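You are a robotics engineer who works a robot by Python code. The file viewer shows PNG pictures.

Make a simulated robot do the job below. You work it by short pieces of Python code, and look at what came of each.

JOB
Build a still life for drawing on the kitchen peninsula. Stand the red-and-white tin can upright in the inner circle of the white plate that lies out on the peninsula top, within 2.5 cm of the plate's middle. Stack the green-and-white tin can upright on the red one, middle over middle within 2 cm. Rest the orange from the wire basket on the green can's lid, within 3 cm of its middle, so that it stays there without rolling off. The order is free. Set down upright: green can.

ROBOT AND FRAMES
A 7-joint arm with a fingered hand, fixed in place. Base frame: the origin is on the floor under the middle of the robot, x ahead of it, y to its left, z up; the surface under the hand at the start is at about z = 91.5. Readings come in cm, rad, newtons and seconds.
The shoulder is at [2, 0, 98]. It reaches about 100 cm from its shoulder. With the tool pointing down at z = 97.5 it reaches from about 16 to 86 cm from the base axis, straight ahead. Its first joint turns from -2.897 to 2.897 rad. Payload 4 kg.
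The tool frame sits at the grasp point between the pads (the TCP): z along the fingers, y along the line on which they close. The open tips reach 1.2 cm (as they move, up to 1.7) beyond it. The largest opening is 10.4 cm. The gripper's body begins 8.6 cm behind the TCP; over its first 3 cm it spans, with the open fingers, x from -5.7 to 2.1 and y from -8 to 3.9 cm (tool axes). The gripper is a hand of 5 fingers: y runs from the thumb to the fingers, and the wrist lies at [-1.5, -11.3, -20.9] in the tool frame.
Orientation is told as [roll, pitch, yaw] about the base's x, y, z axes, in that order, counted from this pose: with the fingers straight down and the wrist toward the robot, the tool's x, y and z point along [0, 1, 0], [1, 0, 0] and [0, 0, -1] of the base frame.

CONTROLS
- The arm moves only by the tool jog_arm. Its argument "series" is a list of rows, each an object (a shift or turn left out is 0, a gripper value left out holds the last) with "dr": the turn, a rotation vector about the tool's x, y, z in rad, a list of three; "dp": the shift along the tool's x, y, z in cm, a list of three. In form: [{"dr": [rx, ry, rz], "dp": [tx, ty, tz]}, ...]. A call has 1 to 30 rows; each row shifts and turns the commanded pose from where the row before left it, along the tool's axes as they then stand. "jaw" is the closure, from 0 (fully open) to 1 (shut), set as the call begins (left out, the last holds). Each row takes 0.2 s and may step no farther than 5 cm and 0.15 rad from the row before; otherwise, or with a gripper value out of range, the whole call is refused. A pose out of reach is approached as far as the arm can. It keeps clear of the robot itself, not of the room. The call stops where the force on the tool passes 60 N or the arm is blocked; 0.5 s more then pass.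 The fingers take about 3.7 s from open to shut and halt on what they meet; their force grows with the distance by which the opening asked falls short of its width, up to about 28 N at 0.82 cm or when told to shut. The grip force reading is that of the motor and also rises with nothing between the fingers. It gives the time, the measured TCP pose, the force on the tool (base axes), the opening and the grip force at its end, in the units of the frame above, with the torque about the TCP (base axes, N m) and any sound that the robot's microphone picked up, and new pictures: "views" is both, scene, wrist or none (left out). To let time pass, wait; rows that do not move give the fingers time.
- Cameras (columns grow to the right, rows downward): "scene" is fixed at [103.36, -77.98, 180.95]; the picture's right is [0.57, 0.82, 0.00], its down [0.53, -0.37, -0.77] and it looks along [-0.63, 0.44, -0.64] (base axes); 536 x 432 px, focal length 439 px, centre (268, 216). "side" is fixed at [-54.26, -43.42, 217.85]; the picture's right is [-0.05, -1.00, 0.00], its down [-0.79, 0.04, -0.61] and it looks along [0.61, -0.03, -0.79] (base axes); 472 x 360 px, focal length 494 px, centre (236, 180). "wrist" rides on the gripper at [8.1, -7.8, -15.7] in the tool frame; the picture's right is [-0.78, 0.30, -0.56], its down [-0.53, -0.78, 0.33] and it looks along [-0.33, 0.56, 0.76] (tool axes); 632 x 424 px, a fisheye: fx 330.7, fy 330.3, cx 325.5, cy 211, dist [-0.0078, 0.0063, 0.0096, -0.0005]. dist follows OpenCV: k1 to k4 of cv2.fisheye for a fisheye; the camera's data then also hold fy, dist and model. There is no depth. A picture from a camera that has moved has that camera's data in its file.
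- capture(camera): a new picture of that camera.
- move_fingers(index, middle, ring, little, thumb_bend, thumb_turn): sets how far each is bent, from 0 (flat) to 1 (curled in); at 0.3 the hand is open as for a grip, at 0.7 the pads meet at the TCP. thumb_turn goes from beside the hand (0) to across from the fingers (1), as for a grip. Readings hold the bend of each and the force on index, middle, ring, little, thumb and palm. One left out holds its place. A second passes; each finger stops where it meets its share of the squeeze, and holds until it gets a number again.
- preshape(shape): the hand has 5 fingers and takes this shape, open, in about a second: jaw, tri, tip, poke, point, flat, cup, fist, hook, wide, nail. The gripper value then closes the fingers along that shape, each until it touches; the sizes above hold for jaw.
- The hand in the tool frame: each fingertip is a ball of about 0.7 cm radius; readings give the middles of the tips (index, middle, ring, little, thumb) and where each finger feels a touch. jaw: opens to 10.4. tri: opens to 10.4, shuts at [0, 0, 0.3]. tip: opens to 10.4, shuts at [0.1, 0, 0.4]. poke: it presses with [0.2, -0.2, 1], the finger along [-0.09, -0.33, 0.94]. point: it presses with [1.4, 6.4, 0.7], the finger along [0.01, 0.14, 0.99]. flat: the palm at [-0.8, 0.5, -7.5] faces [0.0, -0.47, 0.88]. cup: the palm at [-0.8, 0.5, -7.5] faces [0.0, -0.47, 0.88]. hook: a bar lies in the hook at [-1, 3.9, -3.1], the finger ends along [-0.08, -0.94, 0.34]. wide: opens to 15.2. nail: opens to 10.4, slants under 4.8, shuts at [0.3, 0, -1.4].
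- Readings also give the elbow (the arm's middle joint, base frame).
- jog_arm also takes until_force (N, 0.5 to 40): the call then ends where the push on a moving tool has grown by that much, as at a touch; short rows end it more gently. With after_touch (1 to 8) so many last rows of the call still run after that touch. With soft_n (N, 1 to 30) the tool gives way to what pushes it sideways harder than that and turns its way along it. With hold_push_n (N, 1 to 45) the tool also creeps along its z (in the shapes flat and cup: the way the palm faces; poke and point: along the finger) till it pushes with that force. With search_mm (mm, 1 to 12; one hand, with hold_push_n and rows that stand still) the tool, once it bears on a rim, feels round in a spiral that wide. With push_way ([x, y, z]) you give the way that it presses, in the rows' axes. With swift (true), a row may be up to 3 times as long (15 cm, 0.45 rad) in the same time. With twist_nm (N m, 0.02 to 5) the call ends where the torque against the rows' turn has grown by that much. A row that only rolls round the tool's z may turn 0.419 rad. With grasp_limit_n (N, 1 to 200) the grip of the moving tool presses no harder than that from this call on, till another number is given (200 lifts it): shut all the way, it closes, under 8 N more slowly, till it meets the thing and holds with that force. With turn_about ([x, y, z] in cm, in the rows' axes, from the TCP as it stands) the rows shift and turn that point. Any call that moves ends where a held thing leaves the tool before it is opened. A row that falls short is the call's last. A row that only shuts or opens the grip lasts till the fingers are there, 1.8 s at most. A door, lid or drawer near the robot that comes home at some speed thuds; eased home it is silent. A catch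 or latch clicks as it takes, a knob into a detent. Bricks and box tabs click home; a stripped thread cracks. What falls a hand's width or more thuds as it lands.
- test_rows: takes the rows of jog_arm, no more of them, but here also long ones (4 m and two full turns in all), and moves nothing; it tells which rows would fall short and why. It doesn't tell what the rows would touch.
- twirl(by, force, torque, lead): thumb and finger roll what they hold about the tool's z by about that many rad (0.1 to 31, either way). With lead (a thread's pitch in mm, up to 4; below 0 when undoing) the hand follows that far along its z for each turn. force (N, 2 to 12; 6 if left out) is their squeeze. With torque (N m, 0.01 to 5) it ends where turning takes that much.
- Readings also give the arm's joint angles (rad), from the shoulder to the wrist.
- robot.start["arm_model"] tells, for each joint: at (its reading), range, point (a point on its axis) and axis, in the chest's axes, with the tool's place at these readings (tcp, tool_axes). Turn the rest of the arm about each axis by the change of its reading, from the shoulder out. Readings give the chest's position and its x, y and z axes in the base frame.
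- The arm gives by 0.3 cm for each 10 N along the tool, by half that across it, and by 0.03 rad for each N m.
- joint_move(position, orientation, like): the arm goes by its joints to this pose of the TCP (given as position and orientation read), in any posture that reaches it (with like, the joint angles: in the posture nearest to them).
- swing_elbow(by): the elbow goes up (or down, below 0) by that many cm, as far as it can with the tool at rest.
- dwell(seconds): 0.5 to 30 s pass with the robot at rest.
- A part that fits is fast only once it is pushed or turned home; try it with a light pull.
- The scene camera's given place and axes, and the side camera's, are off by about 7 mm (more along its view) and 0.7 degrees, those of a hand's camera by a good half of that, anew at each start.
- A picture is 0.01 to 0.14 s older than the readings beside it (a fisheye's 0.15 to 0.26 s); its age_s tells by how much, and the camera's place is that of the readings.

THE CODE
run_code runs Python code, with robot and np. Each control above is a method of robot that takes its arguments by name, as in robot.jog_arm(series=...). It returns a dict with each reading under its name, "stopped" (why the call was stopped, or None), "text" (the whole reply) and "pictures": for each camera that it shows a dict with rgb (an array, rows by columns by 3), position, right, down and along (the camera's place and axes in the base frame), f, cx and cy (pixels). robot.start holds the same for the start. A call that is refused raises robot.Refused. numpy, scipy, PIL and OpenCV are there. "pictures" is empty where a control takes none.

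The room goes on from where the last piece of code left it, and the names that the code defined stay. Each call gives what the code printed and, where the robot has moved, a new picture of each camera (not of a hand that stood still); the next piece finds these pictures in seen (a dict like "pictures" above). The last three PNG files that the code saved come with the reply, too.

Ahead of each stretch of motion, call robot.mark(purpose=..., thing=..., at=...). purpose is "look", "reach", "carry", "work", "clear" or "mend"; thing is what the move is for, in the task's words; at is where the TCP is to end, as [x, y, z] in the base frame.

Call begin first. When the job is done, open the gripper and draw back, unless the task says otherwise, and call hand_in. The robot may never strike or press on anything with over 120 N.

Request:
begin()

```text
The code runs in /workdir/runs/start0.
t: 0.0
position: [33.0, -26.1, 124.84]
orientation: [0.0, 0.002, 0.001]
ft_force: [0.3, 0.8, -0.1]
moment: [-0.01, 0.03, -0.01]
opening: 10.37
grasp_force: 0.0
shape: jaw
bend: [0.3, 0.3, 0.3, 0.3, 0.3, 0.97]
finger forces: [0.0, 0.0, 0.1, 0.1, 0.1, 0.0]
fingertips: [[0.65, 5.78, 0.35], [-1.19, 5.93, 0.41], [-2.83, 5.92, 0.02], [-4.23, 5.68, -1.88], [-0.02, -5.9, 0.22]]
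joint angles: [-0.642, -0.347, -1.141, 1.379, 0.016, 1.347, -0.567]
elbow: [-8.42, -7.7, 133.42]
chest position: [-0.02, -0.02, 98.02]
chest axes: [[1.0, -0.0002, 0.0], [0.0002, 1.0, 0.0], [0.0, 0.0, 1.0]]
at 0 s; pictures: scene, wrist, side
```

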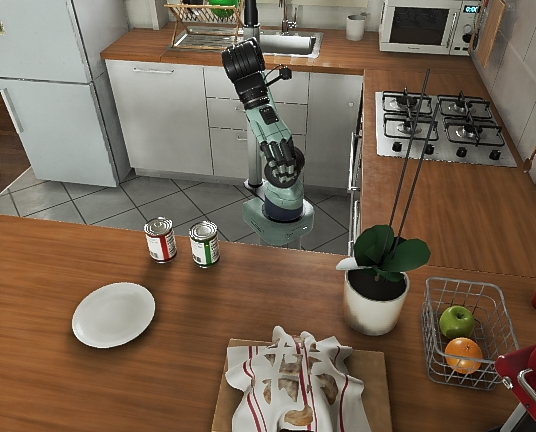

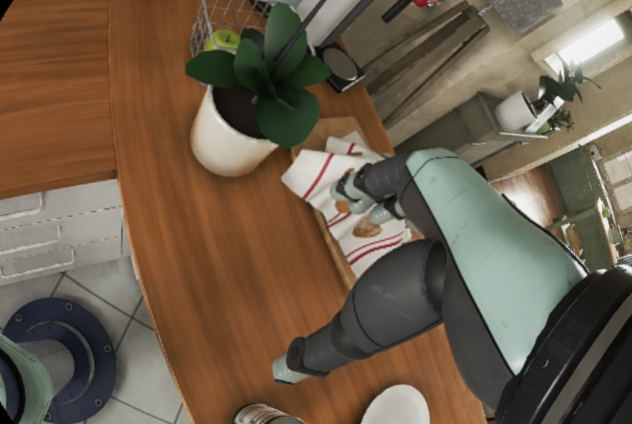

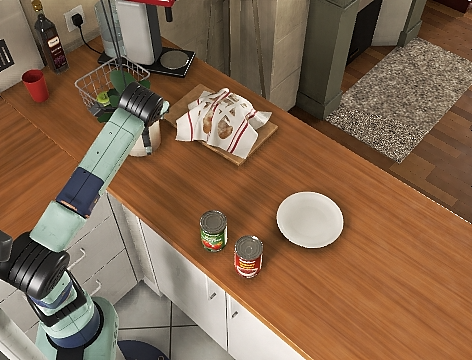

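```python
import numpy as np, cv2
from PIL import Image
s=robot.start
print(s.keys())
for k,v in s.items():
    if k not in('pictures','text'): print(k,v)
P=s['pictures']
for c in P:
    print(c,{k:v for k,v in P[c].items() if k!='rgb'})
def crop(pic,x0,y0,x1,y1,sc,name,grid=10):
    im=pic['rgb'][y0:y1,x0:x1]
    im=cv2.resize(im,None,fx=sc,fy=sc,interpolation=cv2.INTER_CUBIC).copy()
    if grid:
        for x in range((x0//grid+1)*grid,x1,grid):
            X=int((x-x0+0.5)*sc); cv2.line(im,(X,0),(X,8),(255,255,0),1); 
            if x%(2*grid)==0: cv2.putText(im,str(x),(X-12,20),0,0.4,(255,255,0),1)
        for y in range((y0//grid+1)*grid,y1,grid):
            Y=int((y-y0+0.5)*sc); cv2.line(im,(0,Y),(8,Y),(255,255,0),1); 
            if y%(2*grid)==0: cv2.putText(im,str(y),(10,Y+4),0,0.4,(255,255,0),1)
    Image.fromarray(im).save(name)
crop(P['scene'],60,200,240,360,6,'a.png')
crop(P['scene'],330,220,536,420,5,'b.png')
crop(P['side'],185,175,355,290,7,'c.png')
```

```text
dict_keys(['stopped', 'text', 't', 'position', 'orientation', 'ft_force', 'moment', 'opening', 'grasp_force', 'shape', 'bend', 'finger forces', 'fingertips', 'joint angles', 'elbow', 'chest position', 'chest axes', 'pictures', 'arm_model'])
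stopped None
t 0.0
position [33.0, -26.1, 124.84]
orientation [0.0, 0.002, 0.001]
ft_force [0.3, 0.8, -0.1]
moment [-0.01, 0.03, -0.01]
opening 10.37
grasp_force 0.0
shape jaw
bend [0.3, 0.3, 0.3, 0.3, 0.3, 0.97]
finger forces [0.0, 0.0, 0.1, 0.1, 0.1, 0.0]
fingertips [[0.65, 5.78, 0.35], [-1.19, 5.93, 0.41], [-2.83, 5.92, 0.02], [-4.23, 5.68, -1.88], [-0.02, -5.9, 0.22]]
joint angles [-0.642, -0.347, -1.141, 1.379, 0.016, 1.347, -0.567]
elbow [-8.42, -7.7, 133.42]
chest position [-0.02, -0.02, 98.02]
chest axes [[1.0, -0.0002, 0.0], [0.0002, 1.0, 0.0], [0.0, 0.0, 1.0]]
arm_model {'at': [-0.64176, -0.34715, -1.14127, 1.37898, 0.01501, 1.34809, -0.56671], 'range': [[-2.86234, 2.86234], [-1.46608, 2.05949], [-2.56563, 2.56563], [0.03491, 2.6529], [-2.86234, 2.86234], [-2.00713, 2.00713], [-3.00197, 3.00197]], 'point': [[2.0, 0.0, -19.0], [2.0, 0.0, 0.0], [-1.11, -2.32, 10.72], [-8.36, -7.74, 35.73], [1.25, -14.11, 39.6], [21.67, -27.64, 47.83], [25.88, -27.64, 42.24]], 'axis': [[0.0, 0.0, -1.0], [-0.5985, 0.8011, 0.0], [-0.2726, -0.2036, 0.9403], [0.4356, 0.8453, 0.3093], [0.7902, -0.5237, 0.3184], [0.429, 0.8436, 0.3228], [0.6013, -0.0001, -0.799]], 'slides': [False, False, False, False, False, False, False], 'tcp': [33.0, -26.14, 26.9], 'tool_axes': [[0.0002, 1.0, 0.0], [1.0, -0.0002, -0.0006], [-0.0006, 0.0, -1.0]]}
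scene {'position': array([103.36, -77.98, 180.95]), 'right': array([0.5711, 0.8209, 0.    ]), 'down': array([ 0.5281, -0.3674, -0.7656]), 'along': array([-0.6285,  0.4372, -0.6433]), 'f': 438.8, 'cx': 268.0, 'cy': 216.0, 'age_s': 0.084}
wrist {'position': array([ 25.38, -17.88, 140.51]), 'right': array([ 0.2978, -0.7756,  0.5565]), 'down': array([-0.7777, -0.5352, -0.3298]), 'along': array([ 0.5536, -0.3346, -0.7626]), 'f': 330.7, 'cx': 325.5, 'cy': 211.0, 'fy': 330.3, 'dist': array([-0.0078,  0.0063,  0.0096, -0.0005]), 'model': 'fisheye', 'age_s': 0.232}
side {'position': array([-54.26, -43.42, 217.85]), 'right': array([-0.0505, -0.9987,  0.    ]), 'down': array([-0.7881,  0.0399, -0.6143]), 'along': array([ 0.6135, -0.031 , -0.7891]), 'f': 494.5, 'cx': 236.0, 'cy': 180.0, 'age_s': 0.057}
at 0 s; pictures: a.png, b.png, c.png
```

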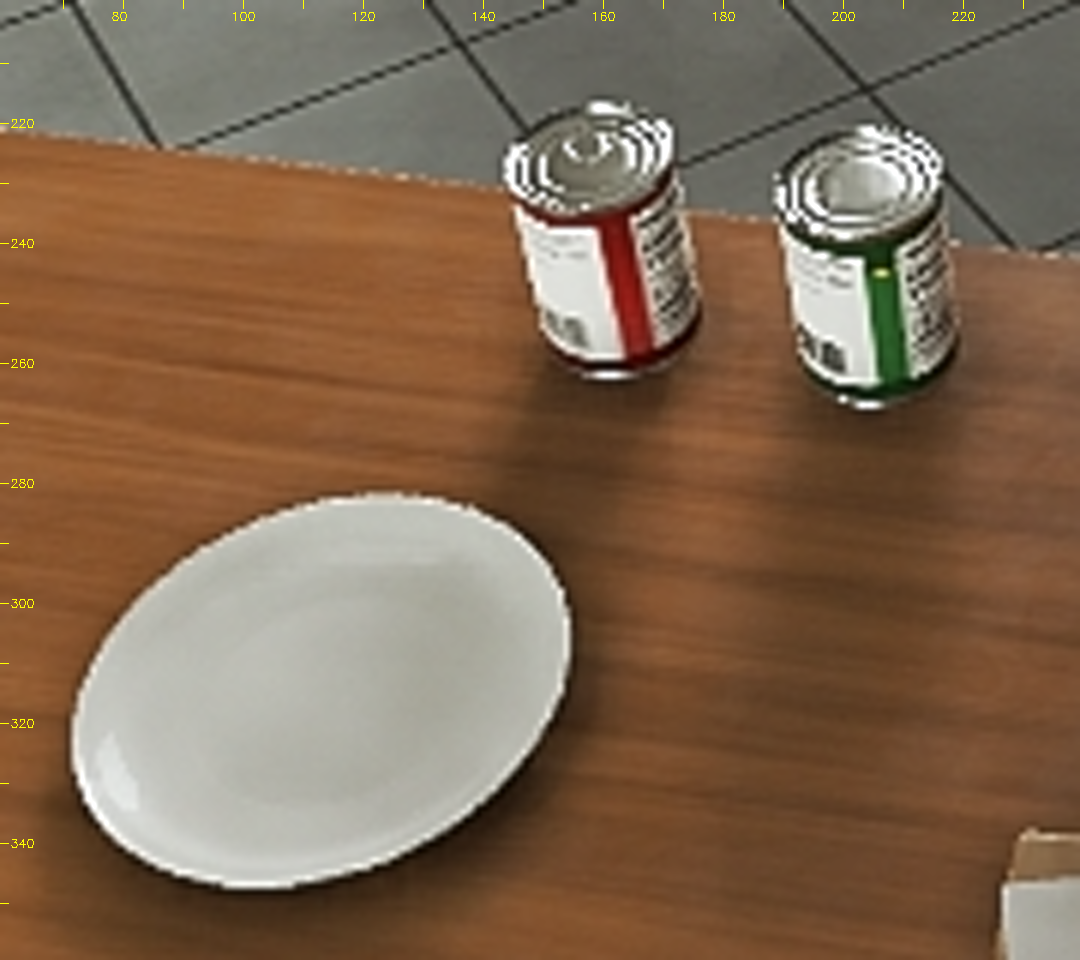

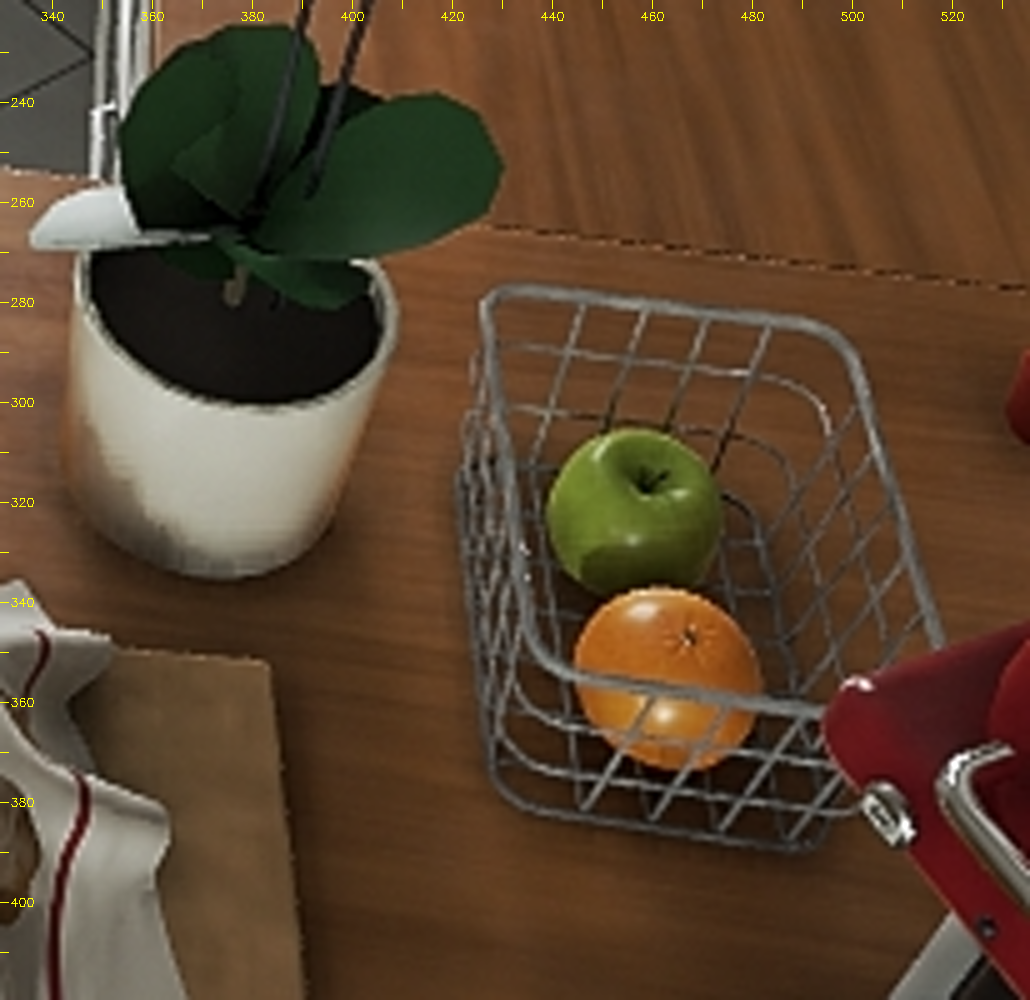

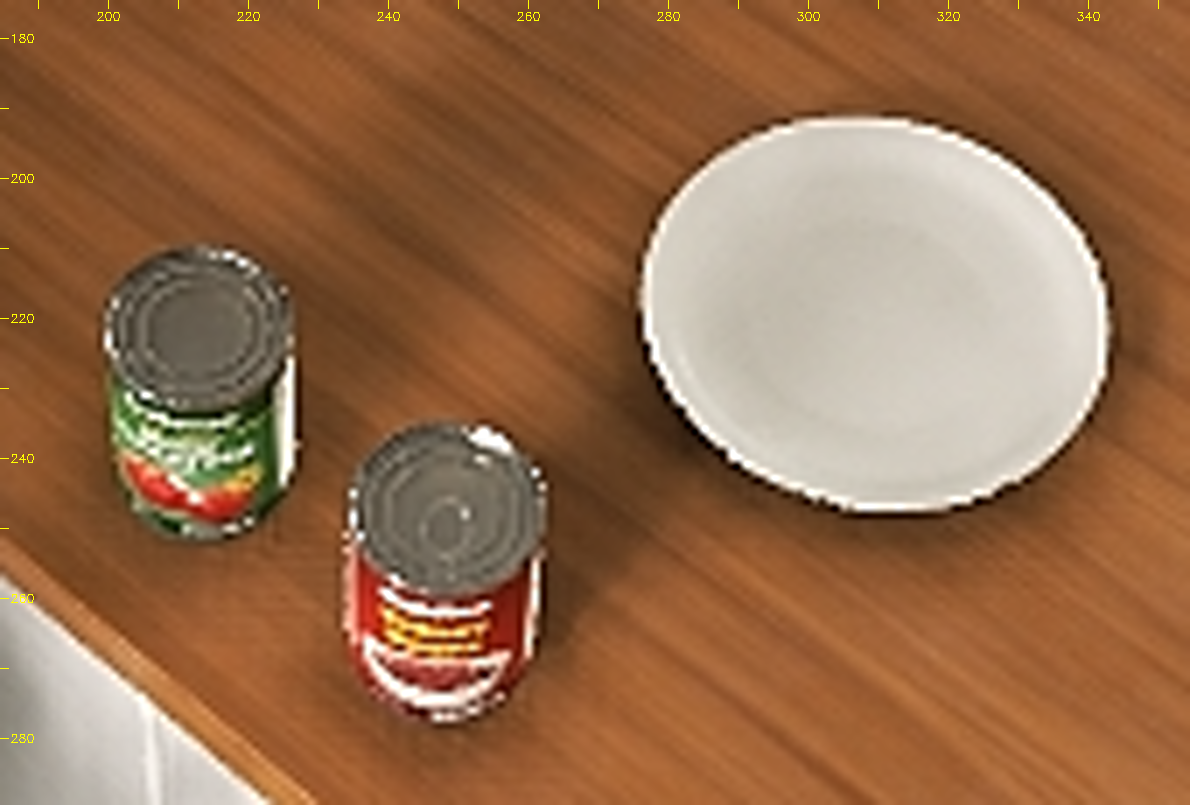

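```python
from scipy.optimize import least_squares
from scipy.spatial.transform import Rotation as Rot
def ray(p,u,v):
    x=(u-p['cx'])/p['f']; y=(v-p['cy'])/p.get('fy',p['f'])
    if p.get('model')=='fisheye':
        rd=np.hypot(x,y); k=p['dist']; th=rd
        for i in range(20):
            th=rd/(1+k[0]*th**2+k[1]*th**4+k[2]*th**6+k[3]*th**8)
        d=np.array([x/rd*np.sin(th),y/rd*np.sin(th),np.cos(th)])
    else: d=np.array([x,y,1.])
    w=d[0]*p['right']+d[1]*p['down']+d[2]*p['along']
    return np.array(p['position'],float),w/np.linalg.norm(w)
def proj(p,X):
    X=np.atleast_2d(X)-p['position']
    x=X@p['right'];y=X@p['down'];z=X@p['along']
    if p.get('model')=='fisheye':
        r=np.hypot(x,y);th=np.arctan2(r,z);k=p['dist']
        rd=th*(1+k[0]*th**2+k[1]*th**4+k[2]*th**6+k[3]*th**8)
        return np.c_[p['cx']+p['f']*rd*x/r,p['cy']+p['fy']*rd*y/r]
    return np.c_[p['cx']+p['f']*x/z,p['cy']+p['f']*y/z]
def onz(p,u,v,z):
    o,d=ray(p,u,v); return o+d*(z-o[2])/d[2]
def tri(*obs):
    A=np.zeros((3,3));b=np.zeros(3);R=[ray(*o) for o in obs]
    for o,d in R:
        M=np.eye(3)-np.outer(d,d);A+=M;b+=M@o
    X=np.linalg.solve(A,b)
    return X.round(2),[round(float(np.linalg.norm(np.cross(X-o,d))),2) for o,d in R]
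sc,sd,wr=P['scene'],P['side'],P['wrist']
print('red top',tri((sc,157.7,225.7),(sd,248.6,247.2)))
print('green top',tri((sc,202.8,230.2),(sd,213,221.5)))
print('plate',tri((sc,113,314.5),(sd,309.7,219.4)))
print('orange',onz(sc,463,355.5,95.7),'apple',onz(sc,456.5,322,95.7))
crop(P['side'],60,0,240,170,6,'a.png')
crop(P['wrist'],160,0,400,190,5,'b.png')
crop(P['wrist'],210,330,450,424,5,'c.png')
```

```text
red top (array([ 12.6 , -50.77, 102.07]), [0.6, 0.6])
green top (array([ 21.2 , -41.47, 102.08]), [0.67, 0.67])
plate (array([ 26.65, -70.38,  92.9 ]), [0.62, 0.62])
orange [ 83.47584268 -12.10217911  95.7       ] apple [77.05203092 -5.81774363 95.7       ]
at 0 s; pictures: a.png, b.png, c.png
```

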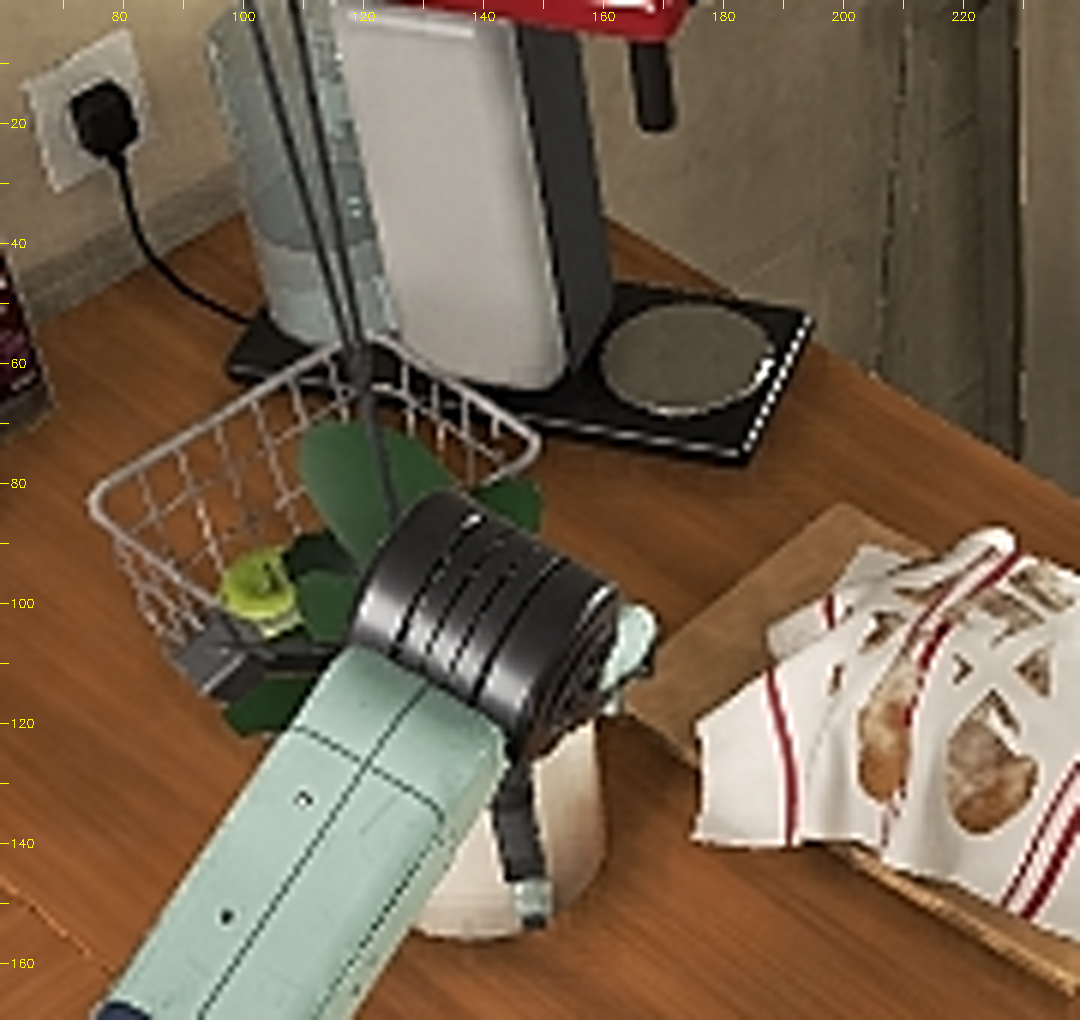

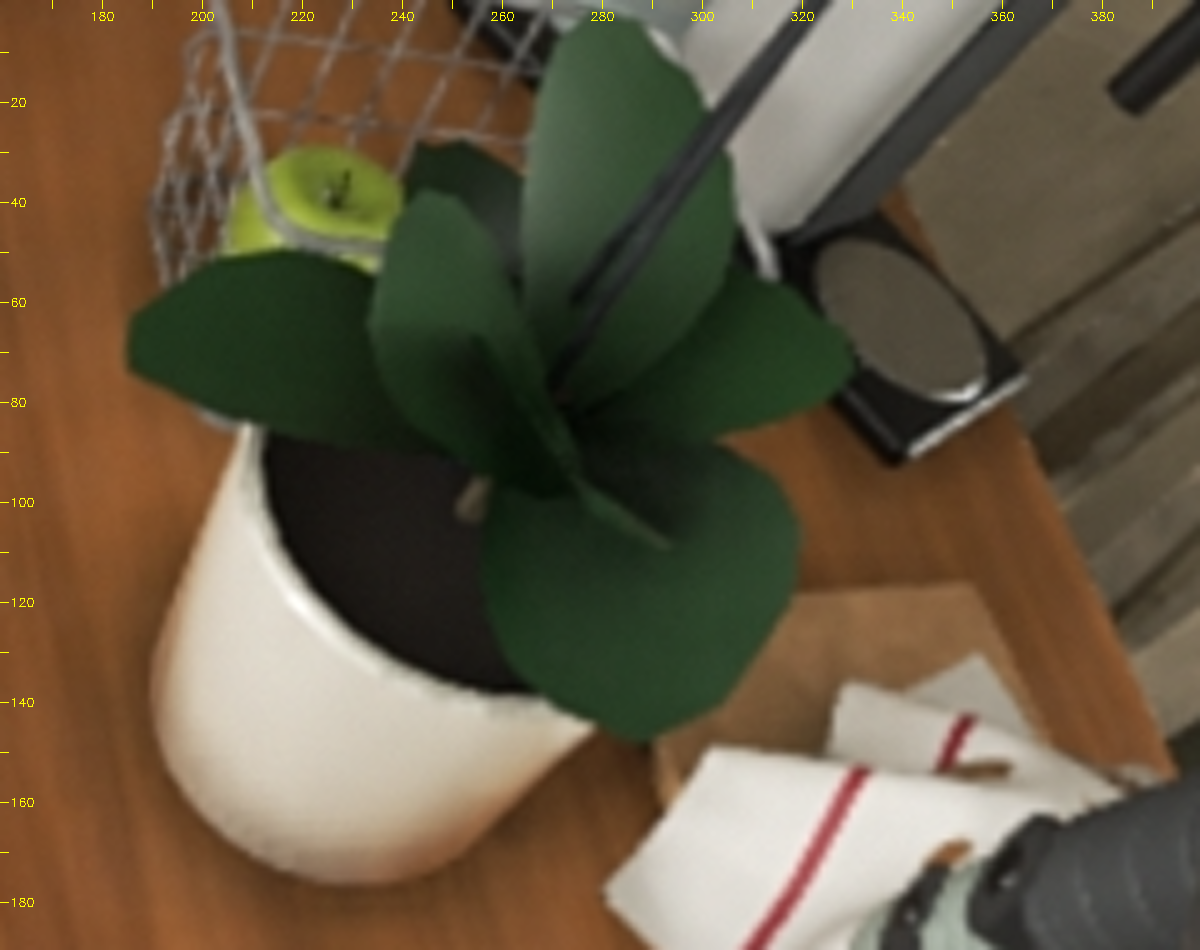

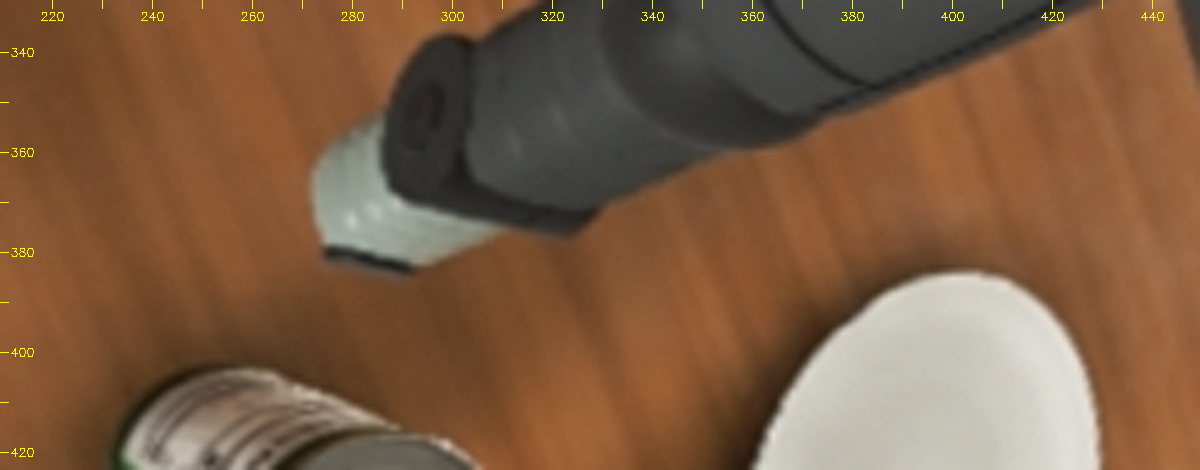

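```python
def avg(cam,n=6):
    ps=[robot.capture(camera=cam)['pictures'][cam] for i in range(n)]
    p=dict(ps[-1]); p['rgb']=np.mean([q['rgb'].astype(float) for q in ps],0).round().astype(np.uint8); return p
sc,sd,wr=avg('scene'),avg('side'),avg('wrist')
crop(sc,210,30,330,230,5,'a.png')
crop(sc,350,50,470,290,4,'b.png')
crop(sc,200,310,410,432,5,'c.png')
def Rtool(o): 
    return Rot.from_euler('xyz',o).as_matrix()@np.array([[0,1,0],[1,0,0],[0,0,-1.]]).T
R0=Rtool(s['orientation'])
tips=np.array(s['fingertips'])@R0.T+s['position']
print(tips); print(proj(sc,tips),proj(sd,tips),proj(wr,tips))
```

```text
[[ 38.77863555 -25.44422104 124.47844071]
 [ 38.93035518 -27.28407024 124.41814083]
 [ 38.9227752  -28.92407864 124.80816005]
 [ 38.68797579 -30.32431414 126.70863625]
 [ 27.09959475 -26.12590042 124.63180043]]
[[295.43078646 171.31248077]
 [289.36065121 174.47887982]
 [283.52684716 175.41320196]
 [277.95460982 169.85569117]
 [263.95296371 149.42982668]] [[149.97291712 122.08730373]
 [157.04229821 121.58375657]
 [163.10869268 120.32999813]
 [167.6266917  115.5926712 ]
 [149.99991888 155.199788  ]] [[339.42995462 194.86792194]
 [359.62776458 208.15764195]
 [380.08740294 218.8665157 ]
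 [412.33410092 223.60167489]
 [288.57893782 369.94171916]]
at 0 s; pictures: a.png, b.png, c.png
```

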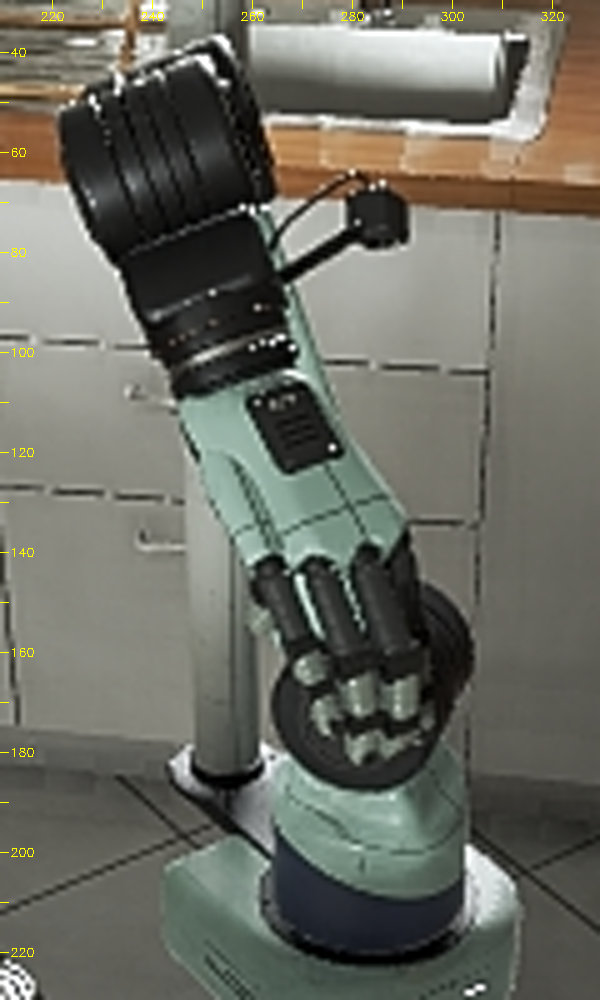

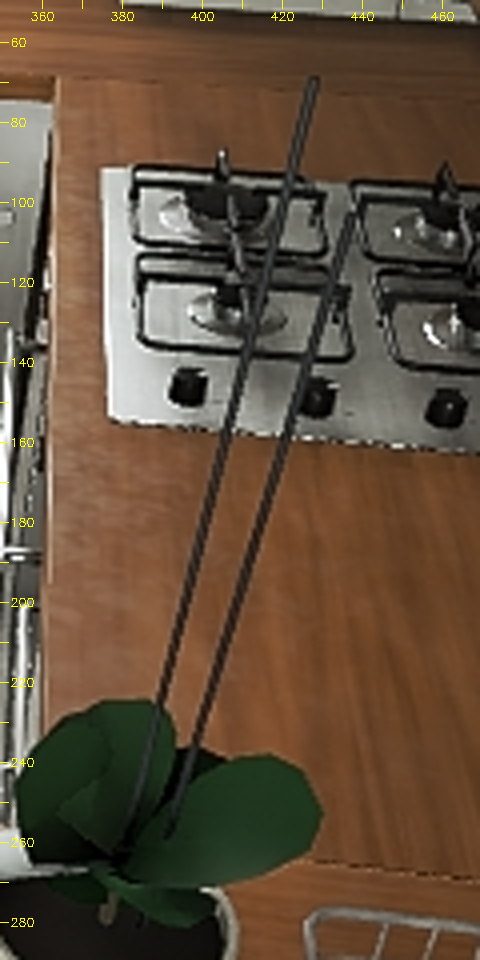

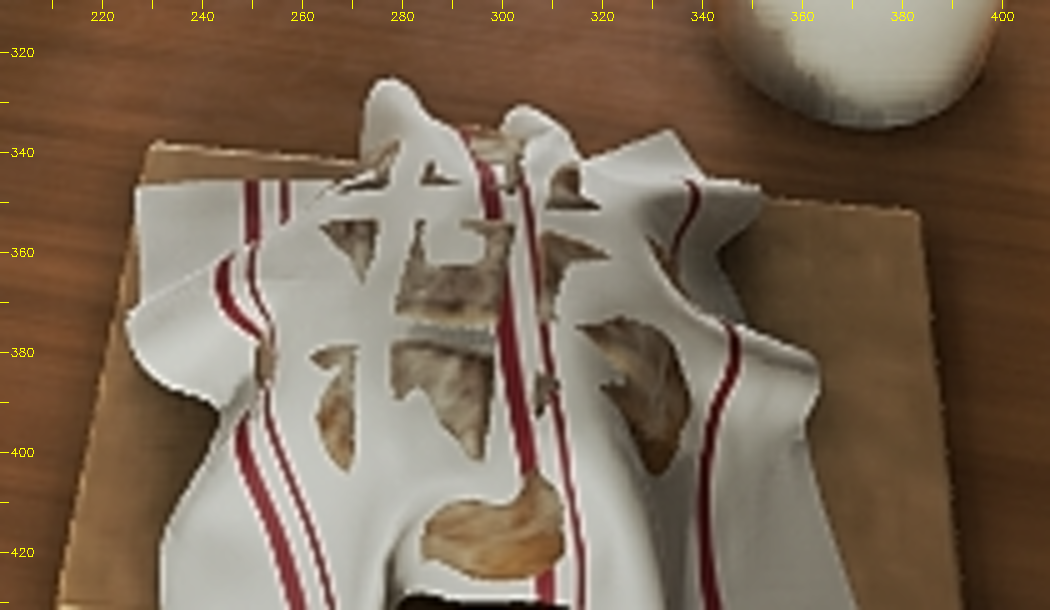

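```python
crop(sd,120,70,290,180,7,'a.png')
crop(wr,260,100,440,300,5,'b.png')
crop(sd,0,0,472,360,2,'c.png',grid=20)
```

```text
at 0 s; pictures: a.png, b.png, c.png
```

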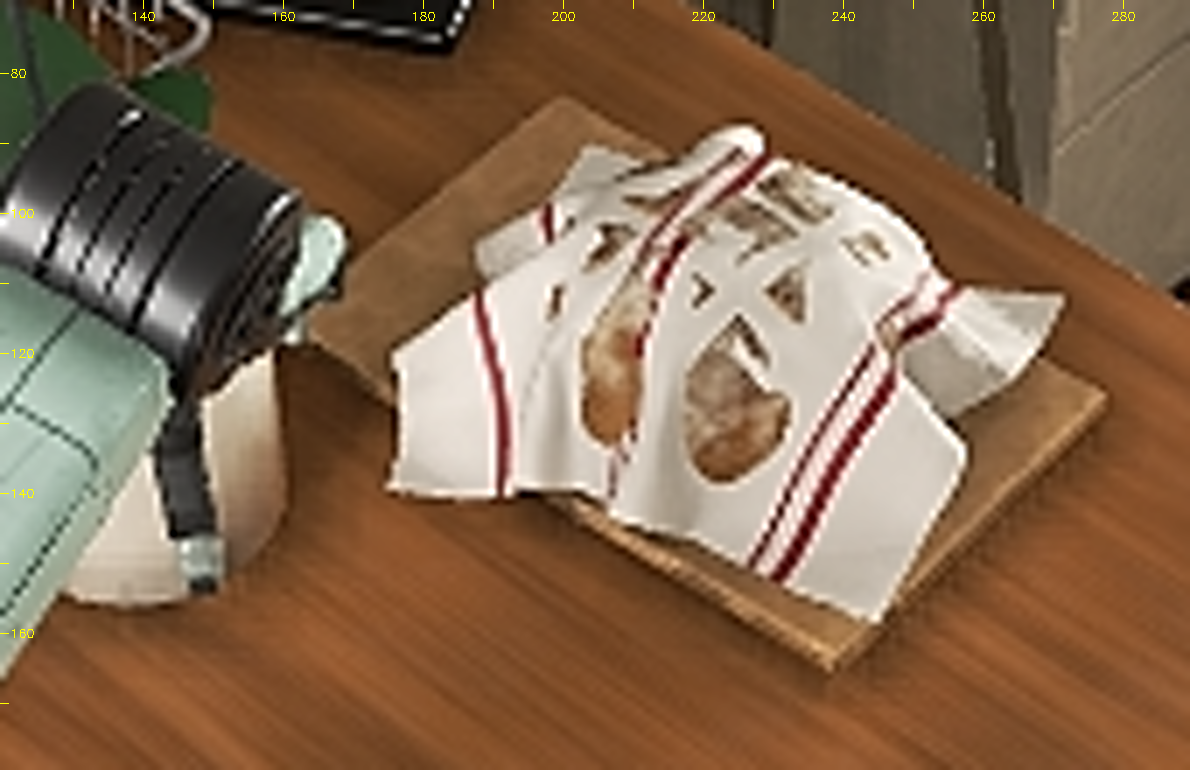

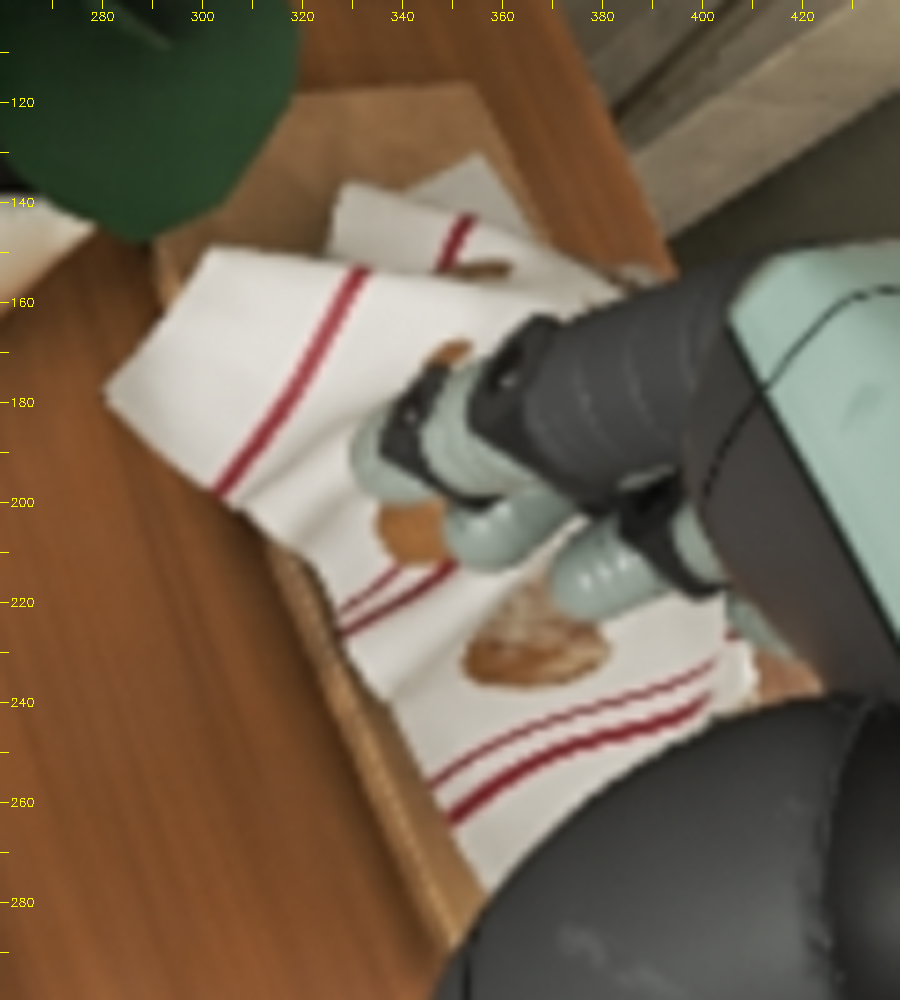

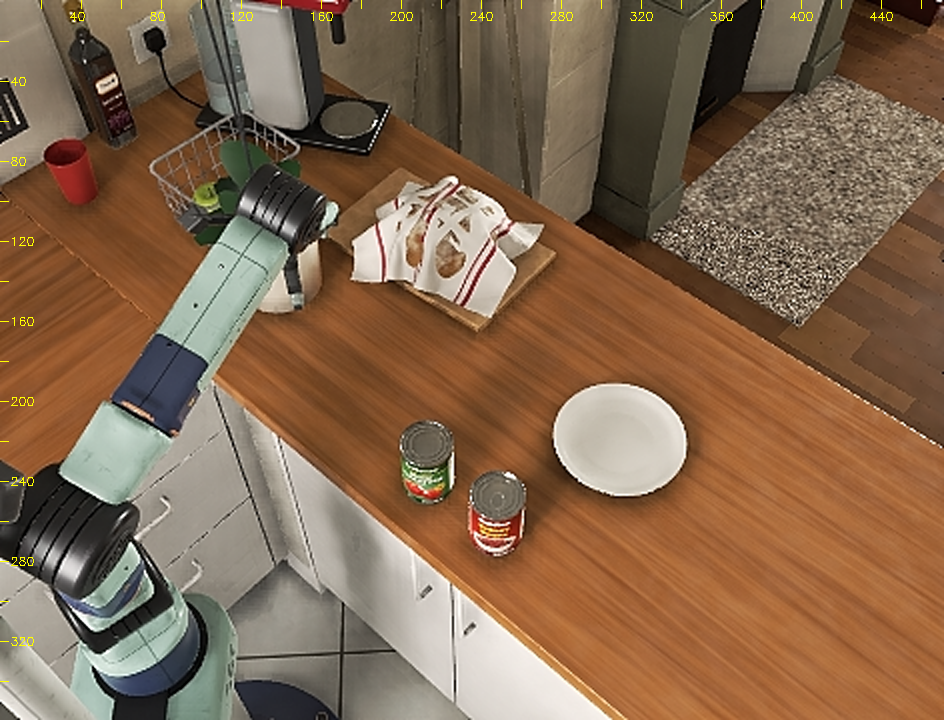

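```python
def corr(p,d):
    # d: shift (cam axes, cm), rot (cam axes, rad)
    A=np.c_[p['right'],p['down'],p['along']]
    A2=A@Rot.from_rotvec(d[3:]).as_matrix()
    q=dict(p); q['position']=np.array(p['position'])+A@d[:3]; q['right'],q['down'],q['along']=A2.T
    return q
from scipy.ndimage import map_coordinates
def edge_pts(p,c,rmin,rmax,feat,angs):
    F=feat(p['rgb'].astype(float)); out=[]
    for a in angs:
        r=np.arange(rmin,rmax,0.1); u=c[0]+r*np.cos(a); v=c[1]+r*np.sin(a)
        ok=(u>1)&(v>1)&(u<F.shape[1]-2)&(v<F.shape[0]-2)
        f=map_coordinates(F,[v[ok],u[ok]],order=1)
        i=np.where(f<0)[0]
        if len(i) and i[0]>0: out.append((u[ok][i[0]],v[ok][i[0]]))
    return np.array(out)
blue=lambda im: im[...,2]-115
angs=np.linspace(0,2*np.pi,24,endpoint=False)
views={'sc':(sc,0),'sd':(sd,1),'w0':(wr,2)}
circ={'plate':{'sc':edge_pts(sc,(113,314),15,60,blue,angs),'sd':edge_pts(sd,(310,219),15,60,blue,angs),'w0':edge_pts(wr,(398,415),5,60,blue,angs)}}
circ0={'plate':[26.6,-70.4,93,10.2]}
pts={'red':{'sc':(157.7,225.7),'sd':(248.6,247.2)},'green':{'sc':(202.8,230.2),'sd':(213,221.5)},
'bA':{'sc':(229.3,337.7),'sd':(238,163.3)},'bB':{'sc':(383.6,351.5),'sd':(162.5,116),'w0':(290,147)},'bC':{'sd':(199.5,83),'w0':(354,115.7)},
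'c1':{'sc':(333.6,335.3),'sd':(174.8,139.5),'w0':(280,177.3)},'c2':{'sc':(226.4,346.6),'sd':(245,158.3)},'c3':{'sc':(351.6,346.8),'sd':(175.3,120),'w0':(302,148.8)},
's1':{'sc':(249.7,345.6),'sd':(230.3,152.3),'w0':(349.7,264)},'s2':{'sc':(256.3,345.6),'sd':(226.7,150.5),'w0':(345.6,257.5)},
'stem':{'sc':(459.5,316.8),'sd':(104,97.5),'w0':(226,40)}}
known=[(tips[4],'sd',(148.2,151.7),1),(tips[0],'sc',(294,175.5),1.2),(tips[1],'sc',(288,178.5),1.2),(tips[2],'sc',(282,179.5),1.2),
(tips[0],'w0',(338,191),2.5),(tips[1],'w0',(357.5,204.5),2.5),(tips[2],'w0',(378,215),2.5),(tips[4],'w0',(285,367),3)]
def BA(extra=None,verbose=True):
    pn=list(pts); cn=list(circ)
    x0=np.r_[np.zeros(18),np.concatenate([tri(*[(views[v][0],*uv) for v,uv in pts[n].items()])[0] for n in pn]),np.concatenate([circ0[n] for n in cn])]
    def unpack(x):
        D=x[:18].reshape(3,6); X=dict(zip(pn,x[18:18+3*len(pn)].reshape(-1,3))); C=dict(zip(cn,x[18+3*len(pn):].reshape(-1,4)))
        return D,X,C,{v:corr(p,D[i]) for v,(p,i) in views.items()}
    def res(x,show=False):
        D,X,C,V=unpack(x); r=[]
        for i in range(3):
            k=0.55 if i==2 else 1
            r+=list(D[i]/(k*np.array([.45,.45,.8,.008,.008,.008])))
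        for n in pn:
            for v,uv in pts[n].items():
                e=proj(V[v],X[n])[0]-uv; r+=list(e/(0.9 if v[0]=='w' else 0.6))
                if show and np.abs(e).max()>1: print('  ',n,v,e.round(1))
        for Xk,v,uv,sg in known:
            e=proj(V[v],Xk)[0]-uv; r+=list(e/sg)
            if show: print('  known',v,e.round(1))
        for n in cn:
            c=C[n]
            for v,U in circ[n].items():
                W=np.array([onz(V[v],*u,c[2]) for u in U]); d=W[:,:2]-c[:2]; d/=np.linalg.norm(d,axis=1)[:,None]
                Q=np.c_[c[:2]+d*c[3],np.full(len(d),c[2])]; q=proj(V[v],Q); t=proj(V[v],Q+0.01*np.c_[-d[:,1],d[:,0],0*d[:,0]])-q; t/=np.linalg.norm(t,axis=1)[:,None]
                e=(q-U)[:,0]*t[:,1]-(q-U)[:,1]*t[:,0]; r+=list(e/(1.2 if v[0]=='w' else 0.8))
                if show: print('  circ',n,v,len(e),np.sqrt((e**2).mean()).round(2))
        r+=[(X['bA'][2]-X['bB'][2])/0.1,(X['bC'][2]-X['bB'][2])/0.1]
        if extra: r+=list(extra(X,C,V))
        return np.array(r)
    o=least_squares(res,x0,loss='soft_l1'); 
    D,X,C,V=unpack(o.x)
    if verbose:
        res(o.x,True); print(D.round(3)); print({k:v.round(2).tolist() for k,v in X.items()}); print({k:v.round(2).tolist() for k,v in C.items()})
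    return D,X,C,V
D,X,C,V=BA()
def circle(c,r,n=60):
    a=np.linspace(0,2*np.pi,n); return np.c_[c[0]+r*np.cos(a),c[1]+r*np.sin(a),np.full(n,c[2])]
def overlay(p,x0,y0,x1,y1,scl,name,curves,grid=10):
    crop(p,x0,y0,x1,y1,scl,name,grid); im=np.array(Image.open(name))
    for cv in curves:
        q=(proj(p,cv)-[x0,y0]+0.5)*scl
        for u in q: cv2.circle(im,(int(u[0]),int(u[1])),1,(0,255,255),-1)
    Image.fromarray(im).save(name)
cur=[circle(X[n],3.75) for n in('red','green')]+[circle([*X[n][:2],91.5],3.75) for n in('red','green')]+[circle(C['plate'],C['plate'][3])]
overlay(V['sc'],60,200,240,360,6,'a.png',cur);overlay(V['sd'],185,175,355,290,7,'b.png',cur);overlay(V['w0'],210,330,450,424,5,'c.png',cur)
```

```text
bA sd [ 1.1 -0.1]
   bB sc [-5.8  0.6]
   bB w0 [ -4.8 -20.5]
  known sd [ 0.  -0.2]
  known sc [-0.2 -0.1]
  known sc [-0.3  0.1]
  known sc [-0.1  0. ]
  known w0 [-0.6  0.1]
  known w0 [0.2 0.1]
  known w0 [0.3 0.4]
  known w0 [ 0.4 -0.2]
  circ plate sc 24 0.2
  circ plate sd 24 0.17
  circ plate w0 13 0.18
[[ 0.08  -0.23  -0.279  0.007  0.003  0.001]
 [ 0.07   0.032  0.175 -0.007  0.003 -0.   ]
 [ 0.11   0.2    0.119 -0.002  0.002 -0.001]]
{'red': [11.5, -50.51, 102.33], 'green': [20.15, -41.22, 102.24], 'bA': [48.0, -50.1, 93.21], 'bB': [70.84, -24.37, 93.23], 'bC': [87.52, -37.22, 93.22], 'c1': [60.92, -28.73, 91.69], 'c2': [49.83, -52.1, 93.42], 'c3': [67.07, -29.16, 94.85], 's1': [52.64, -47.45, 93.3], 's2': [53.46, -46.22, 93.23], 'stem': [76.69, -4.26, 97.45]}
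{'plate': [25.47, -69.92, 93.5, 10.0]}
at 0 s; pictures: a.png, b.png, c.png
```

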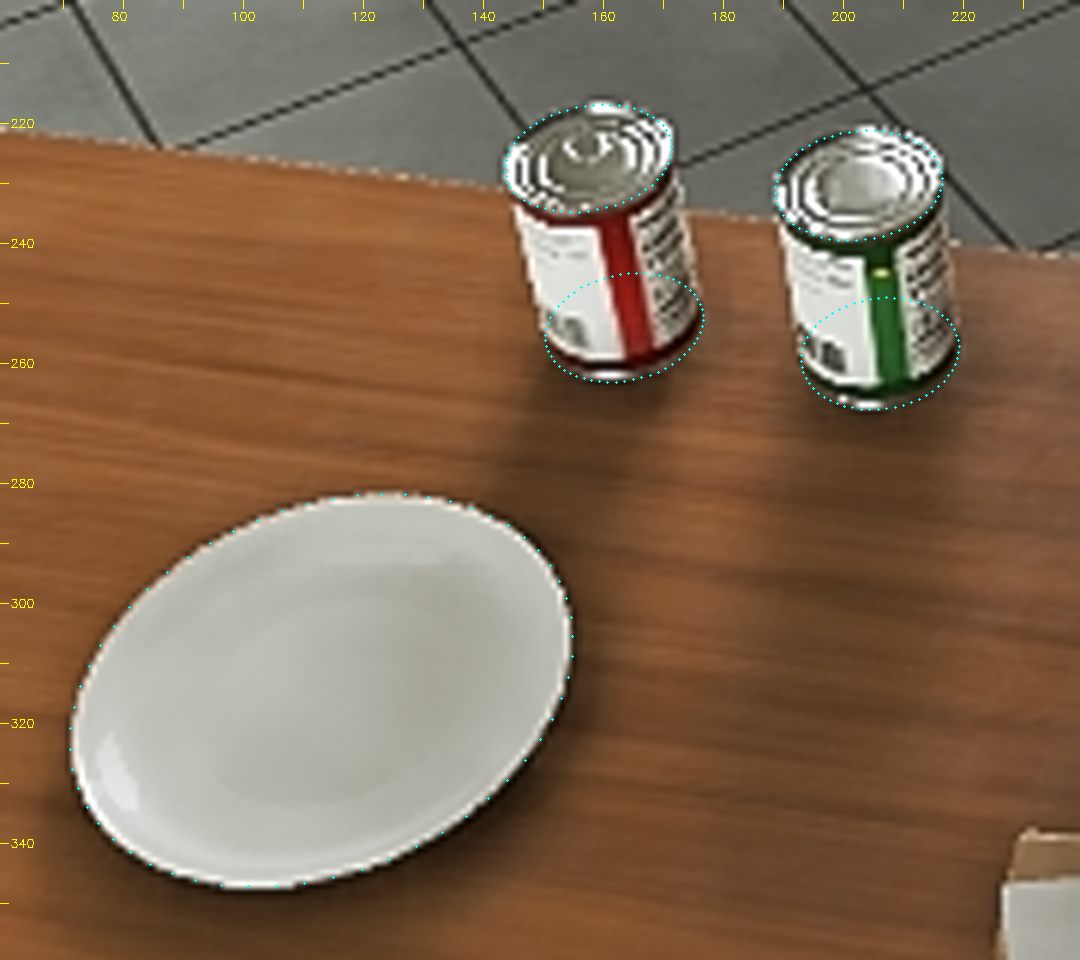

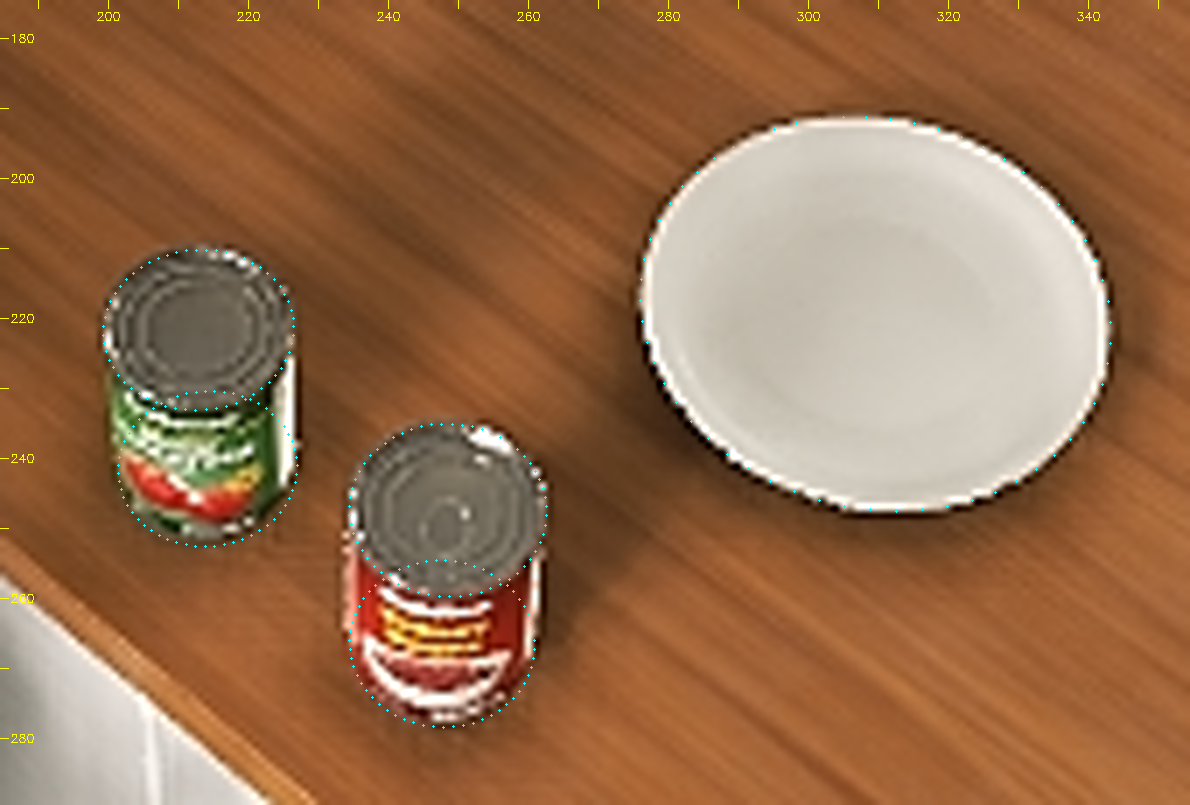

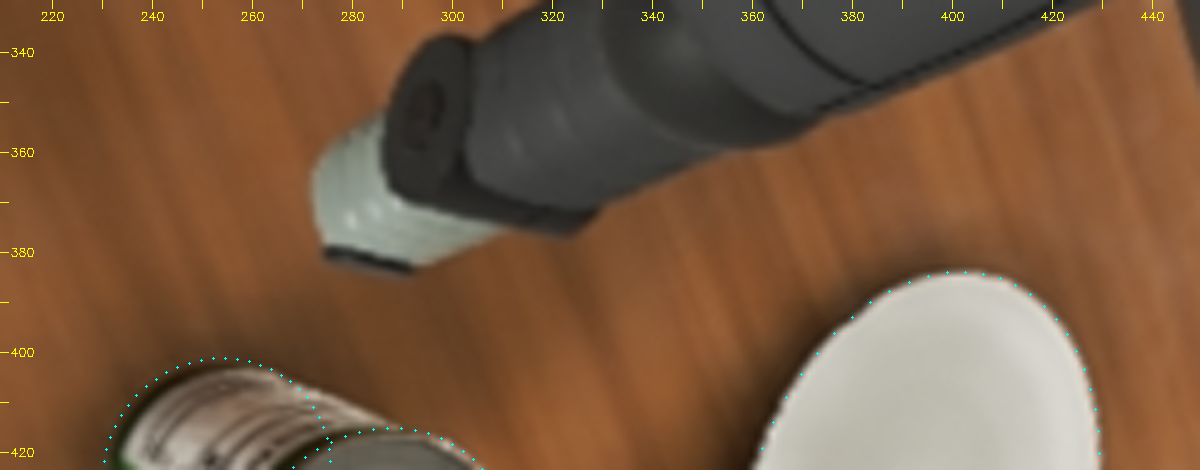

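```python
del pts['bB']['w0']
D,X,C,V=BA()
S,T,W=V['sc'],V['sd'],V['w0']
# orange: angular radius
o,d=ray(S,463,355.3)
e=[np.arccos(d@ray(S,*u)[1]) for u in [(444.2,353),(482,357),(461,337),(465,373.7)]]
print(e)
for z in (94.8,95.2,95.6,96):
    c=onz(S,463,355.3,z); print(c.round(2),np.linalg.norm(c-o)*np.sin(np.mean(e)))
print('apple',onz(S,456.5,322,95.2))
print('basket rim', tri((S,498,288),(T,75,83)), tri((S,439,352),(T,149,73)))
for z in (102,103,104):
    print(z,[onz(S,*u,z).round(1)[:2] for u in [(428,279),(497,286),(438,351),(517,348),(494,362)]],[onz(T,*u,z).round(1)[:2] for u in [(75,83),(120,56),(149,73)]])
# stakes: plane intersections
def plane(p,a,b):
    o,d1=ray(p,*a);_,d2=ray(p,*b);n=np.cross(d1,d2);return o,n/np.linalg.norm(n)
def hit(p,u,pl):
    o,d=ray(p,*u);return (o+d*((pl[0]-o)@pl[1])/(d@pl[1])).round(1)
for nm,pl in (('L',plane(T,(101.5,0),(118,58))),('R',plane(T,(108,0),(124.5,85)))):
    print(nm,[hit(S,u,pl) for u in [(428,69),(381,260),(437,102),(392,258)]])
print('leaf tips',tri((S,430,252),(T,112,71),(W,283,3)),tri((S,336,268),(W,289,147)),tri((S,395,281),(T,149,81),(W,330,71)),tri((T,97,119),(W,185,68)))
print('pot',onz(S,377,283,105),onz(S,374,335,91.5))
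print('coffee base',[onz(T,*u,92.5).round(1) for u in [(97,60),(184,75),(194,52)]])
print('coffee red',[onz(S,495,365,z).round(1) for z in (120,125,130)],[onz(T,170,3,z).round(1) for z in (115,120,125,130)])
crop(sc,470,300,536,432,7,'a.png')
crop(wr,250,0,440,100,5,'b.png')
```

```text
bB sd [-3.3 -0.4]
  known sd [ 0.1 -0.1]
  known sc [-0.2 -0. ]
  known sc [-0.3  0.1]
  known sc [-0.1  0.1]
  known w0 [-0.7 -0.1]
  known w0 [ 0.2 -0.1]
  known w0 [0.4 0.3]
  known w0 [0.4 0.4]
  circ plate sc 24 0.2
  circ plate sd 24 0.18
  circ plate w0 13 0.18
[[ 0.129 -0.229 -0.225  0.007  0.002  0.   ]
 [ 0.156  0.078  0.078 -0.007  0.002  0.001]
 [ 0.112  0.21   0.195 -0.002  0.002  0.   ]]
{'red': [11.48, -50.48, 102.29], 'green': [20.14, -41.19, 102.22], 'bA': [47.98, -50.0, 93.04], 'bB': [71.35, -23.1, 93.03], 'bC': [87.78, -37.29, 93.02], 'c1': [60.92, -28.71, 91.76], 'c2': [49.84, -52.04, 93.41], 'c3': [67.06, -29.14, 94.91], 's1': [52.64, -47.41, 93.31], 's2': [53.46, -46.18, 93.26], 'stem': [76.66, -4.28, 97.56]}
{'plate': [25.47, -69.88, 93.45, 10.0]}
[np.float64(0.034906402370226956), np.float64(0.03419157703041014), np.float64(0.035293624195671856), np.float64(0.034660682949393146)]
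[ 82.85 -10.22  94.8 ] 3.8828806106427542
[ 82.95 -10.53  95.2 ] 3.864918821421269
[ 83.04 -10.84  95.6 ] 3.846957032199785
[ 83.14 -11.16  96.  ] 3.8289952429782996
apple [76.45157008 -4.12958506 95.2       ]
basket rim (array([ 78.43,   4.88, 103.22]), [0.12, 0.12]) (array([ 81.71, -20.43, 103.62]), [0.02, 0.02])
102 [array([66.7, -5. ]), array([77.5,  6.7]), array([ 81. , -19.2]), array([89.9, -5.2]), array([ 89.1, -12. ])] [array([79.7,  5.3]), array([93.6, -9. ]), array([ 83.7, -20.1])]
103 [array([67.2, -5.9]), array([77.9,  5.6]), array([ 81.3, -20. ]), array([90.1, -6.1]), array([ 89.3, -12.8])] [array([78.6,  4.9]), array([92.4, -9.3]), array([ 82.5, -20.3])]
104 [array([67.6, -6.8]), array([78.2,  4.6]), array([ 81.5, -20.7]), array([90.3, -7. ]), array([ 89.5, -13.7])] [array([77.4,  4.4]), array([91.1, -9.6]), array([ 81.3, -20.5])]
L [array([ 60. , -15.1, 153.7]), array([ 60.7, -16.7, 110.3]), array([ 62.8, -14.6, 148.8]), array([ 62.8, -16. , 112.3])]
R [array([ 61.3, -17. , 154.5]), array([ 60.1, -15.9, 109.4]), array([ 64. , -16.3, 149.7]), array([ 62.5, -15.5, 111.8])]
leaf tips (array([ 68.44, -11.36, 116.13]), [0.09, 0.05, 0.13]) (array([ 54.69, -24.48, 107.19]), [0.03, 0.03]) (array([ 67.8 , -22.24, 112.54]), [1.26, 0.38, 0.96]) (array([ 48.23,  -9.16, 115.4 ]), [0.22, 0.22])
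pot [ 62.18799    -18.35175568 105.        ] [ 66.28485348 -20.54410962  91.5       ]
coffee base [array([103.8,   2.6,  92.5]), array([ 93.1, -31.5,  92.5]), array([106.8, -35.4,  92.5])]
coffee red [array([ 92.8, -27.3, 120. ]), array([ 93.6, -31.4, 125. ]), array([ 94.5, -35.6, 130. ])] [array([106.1, -28.2, 115. ]), array([ 98.3, -29. , 120. ]), array([ 90.5, -29.7, 125. ]), array([ 82.7, -30.5, 130. ])]
at 0 s; pictures: a.png, b.png
```

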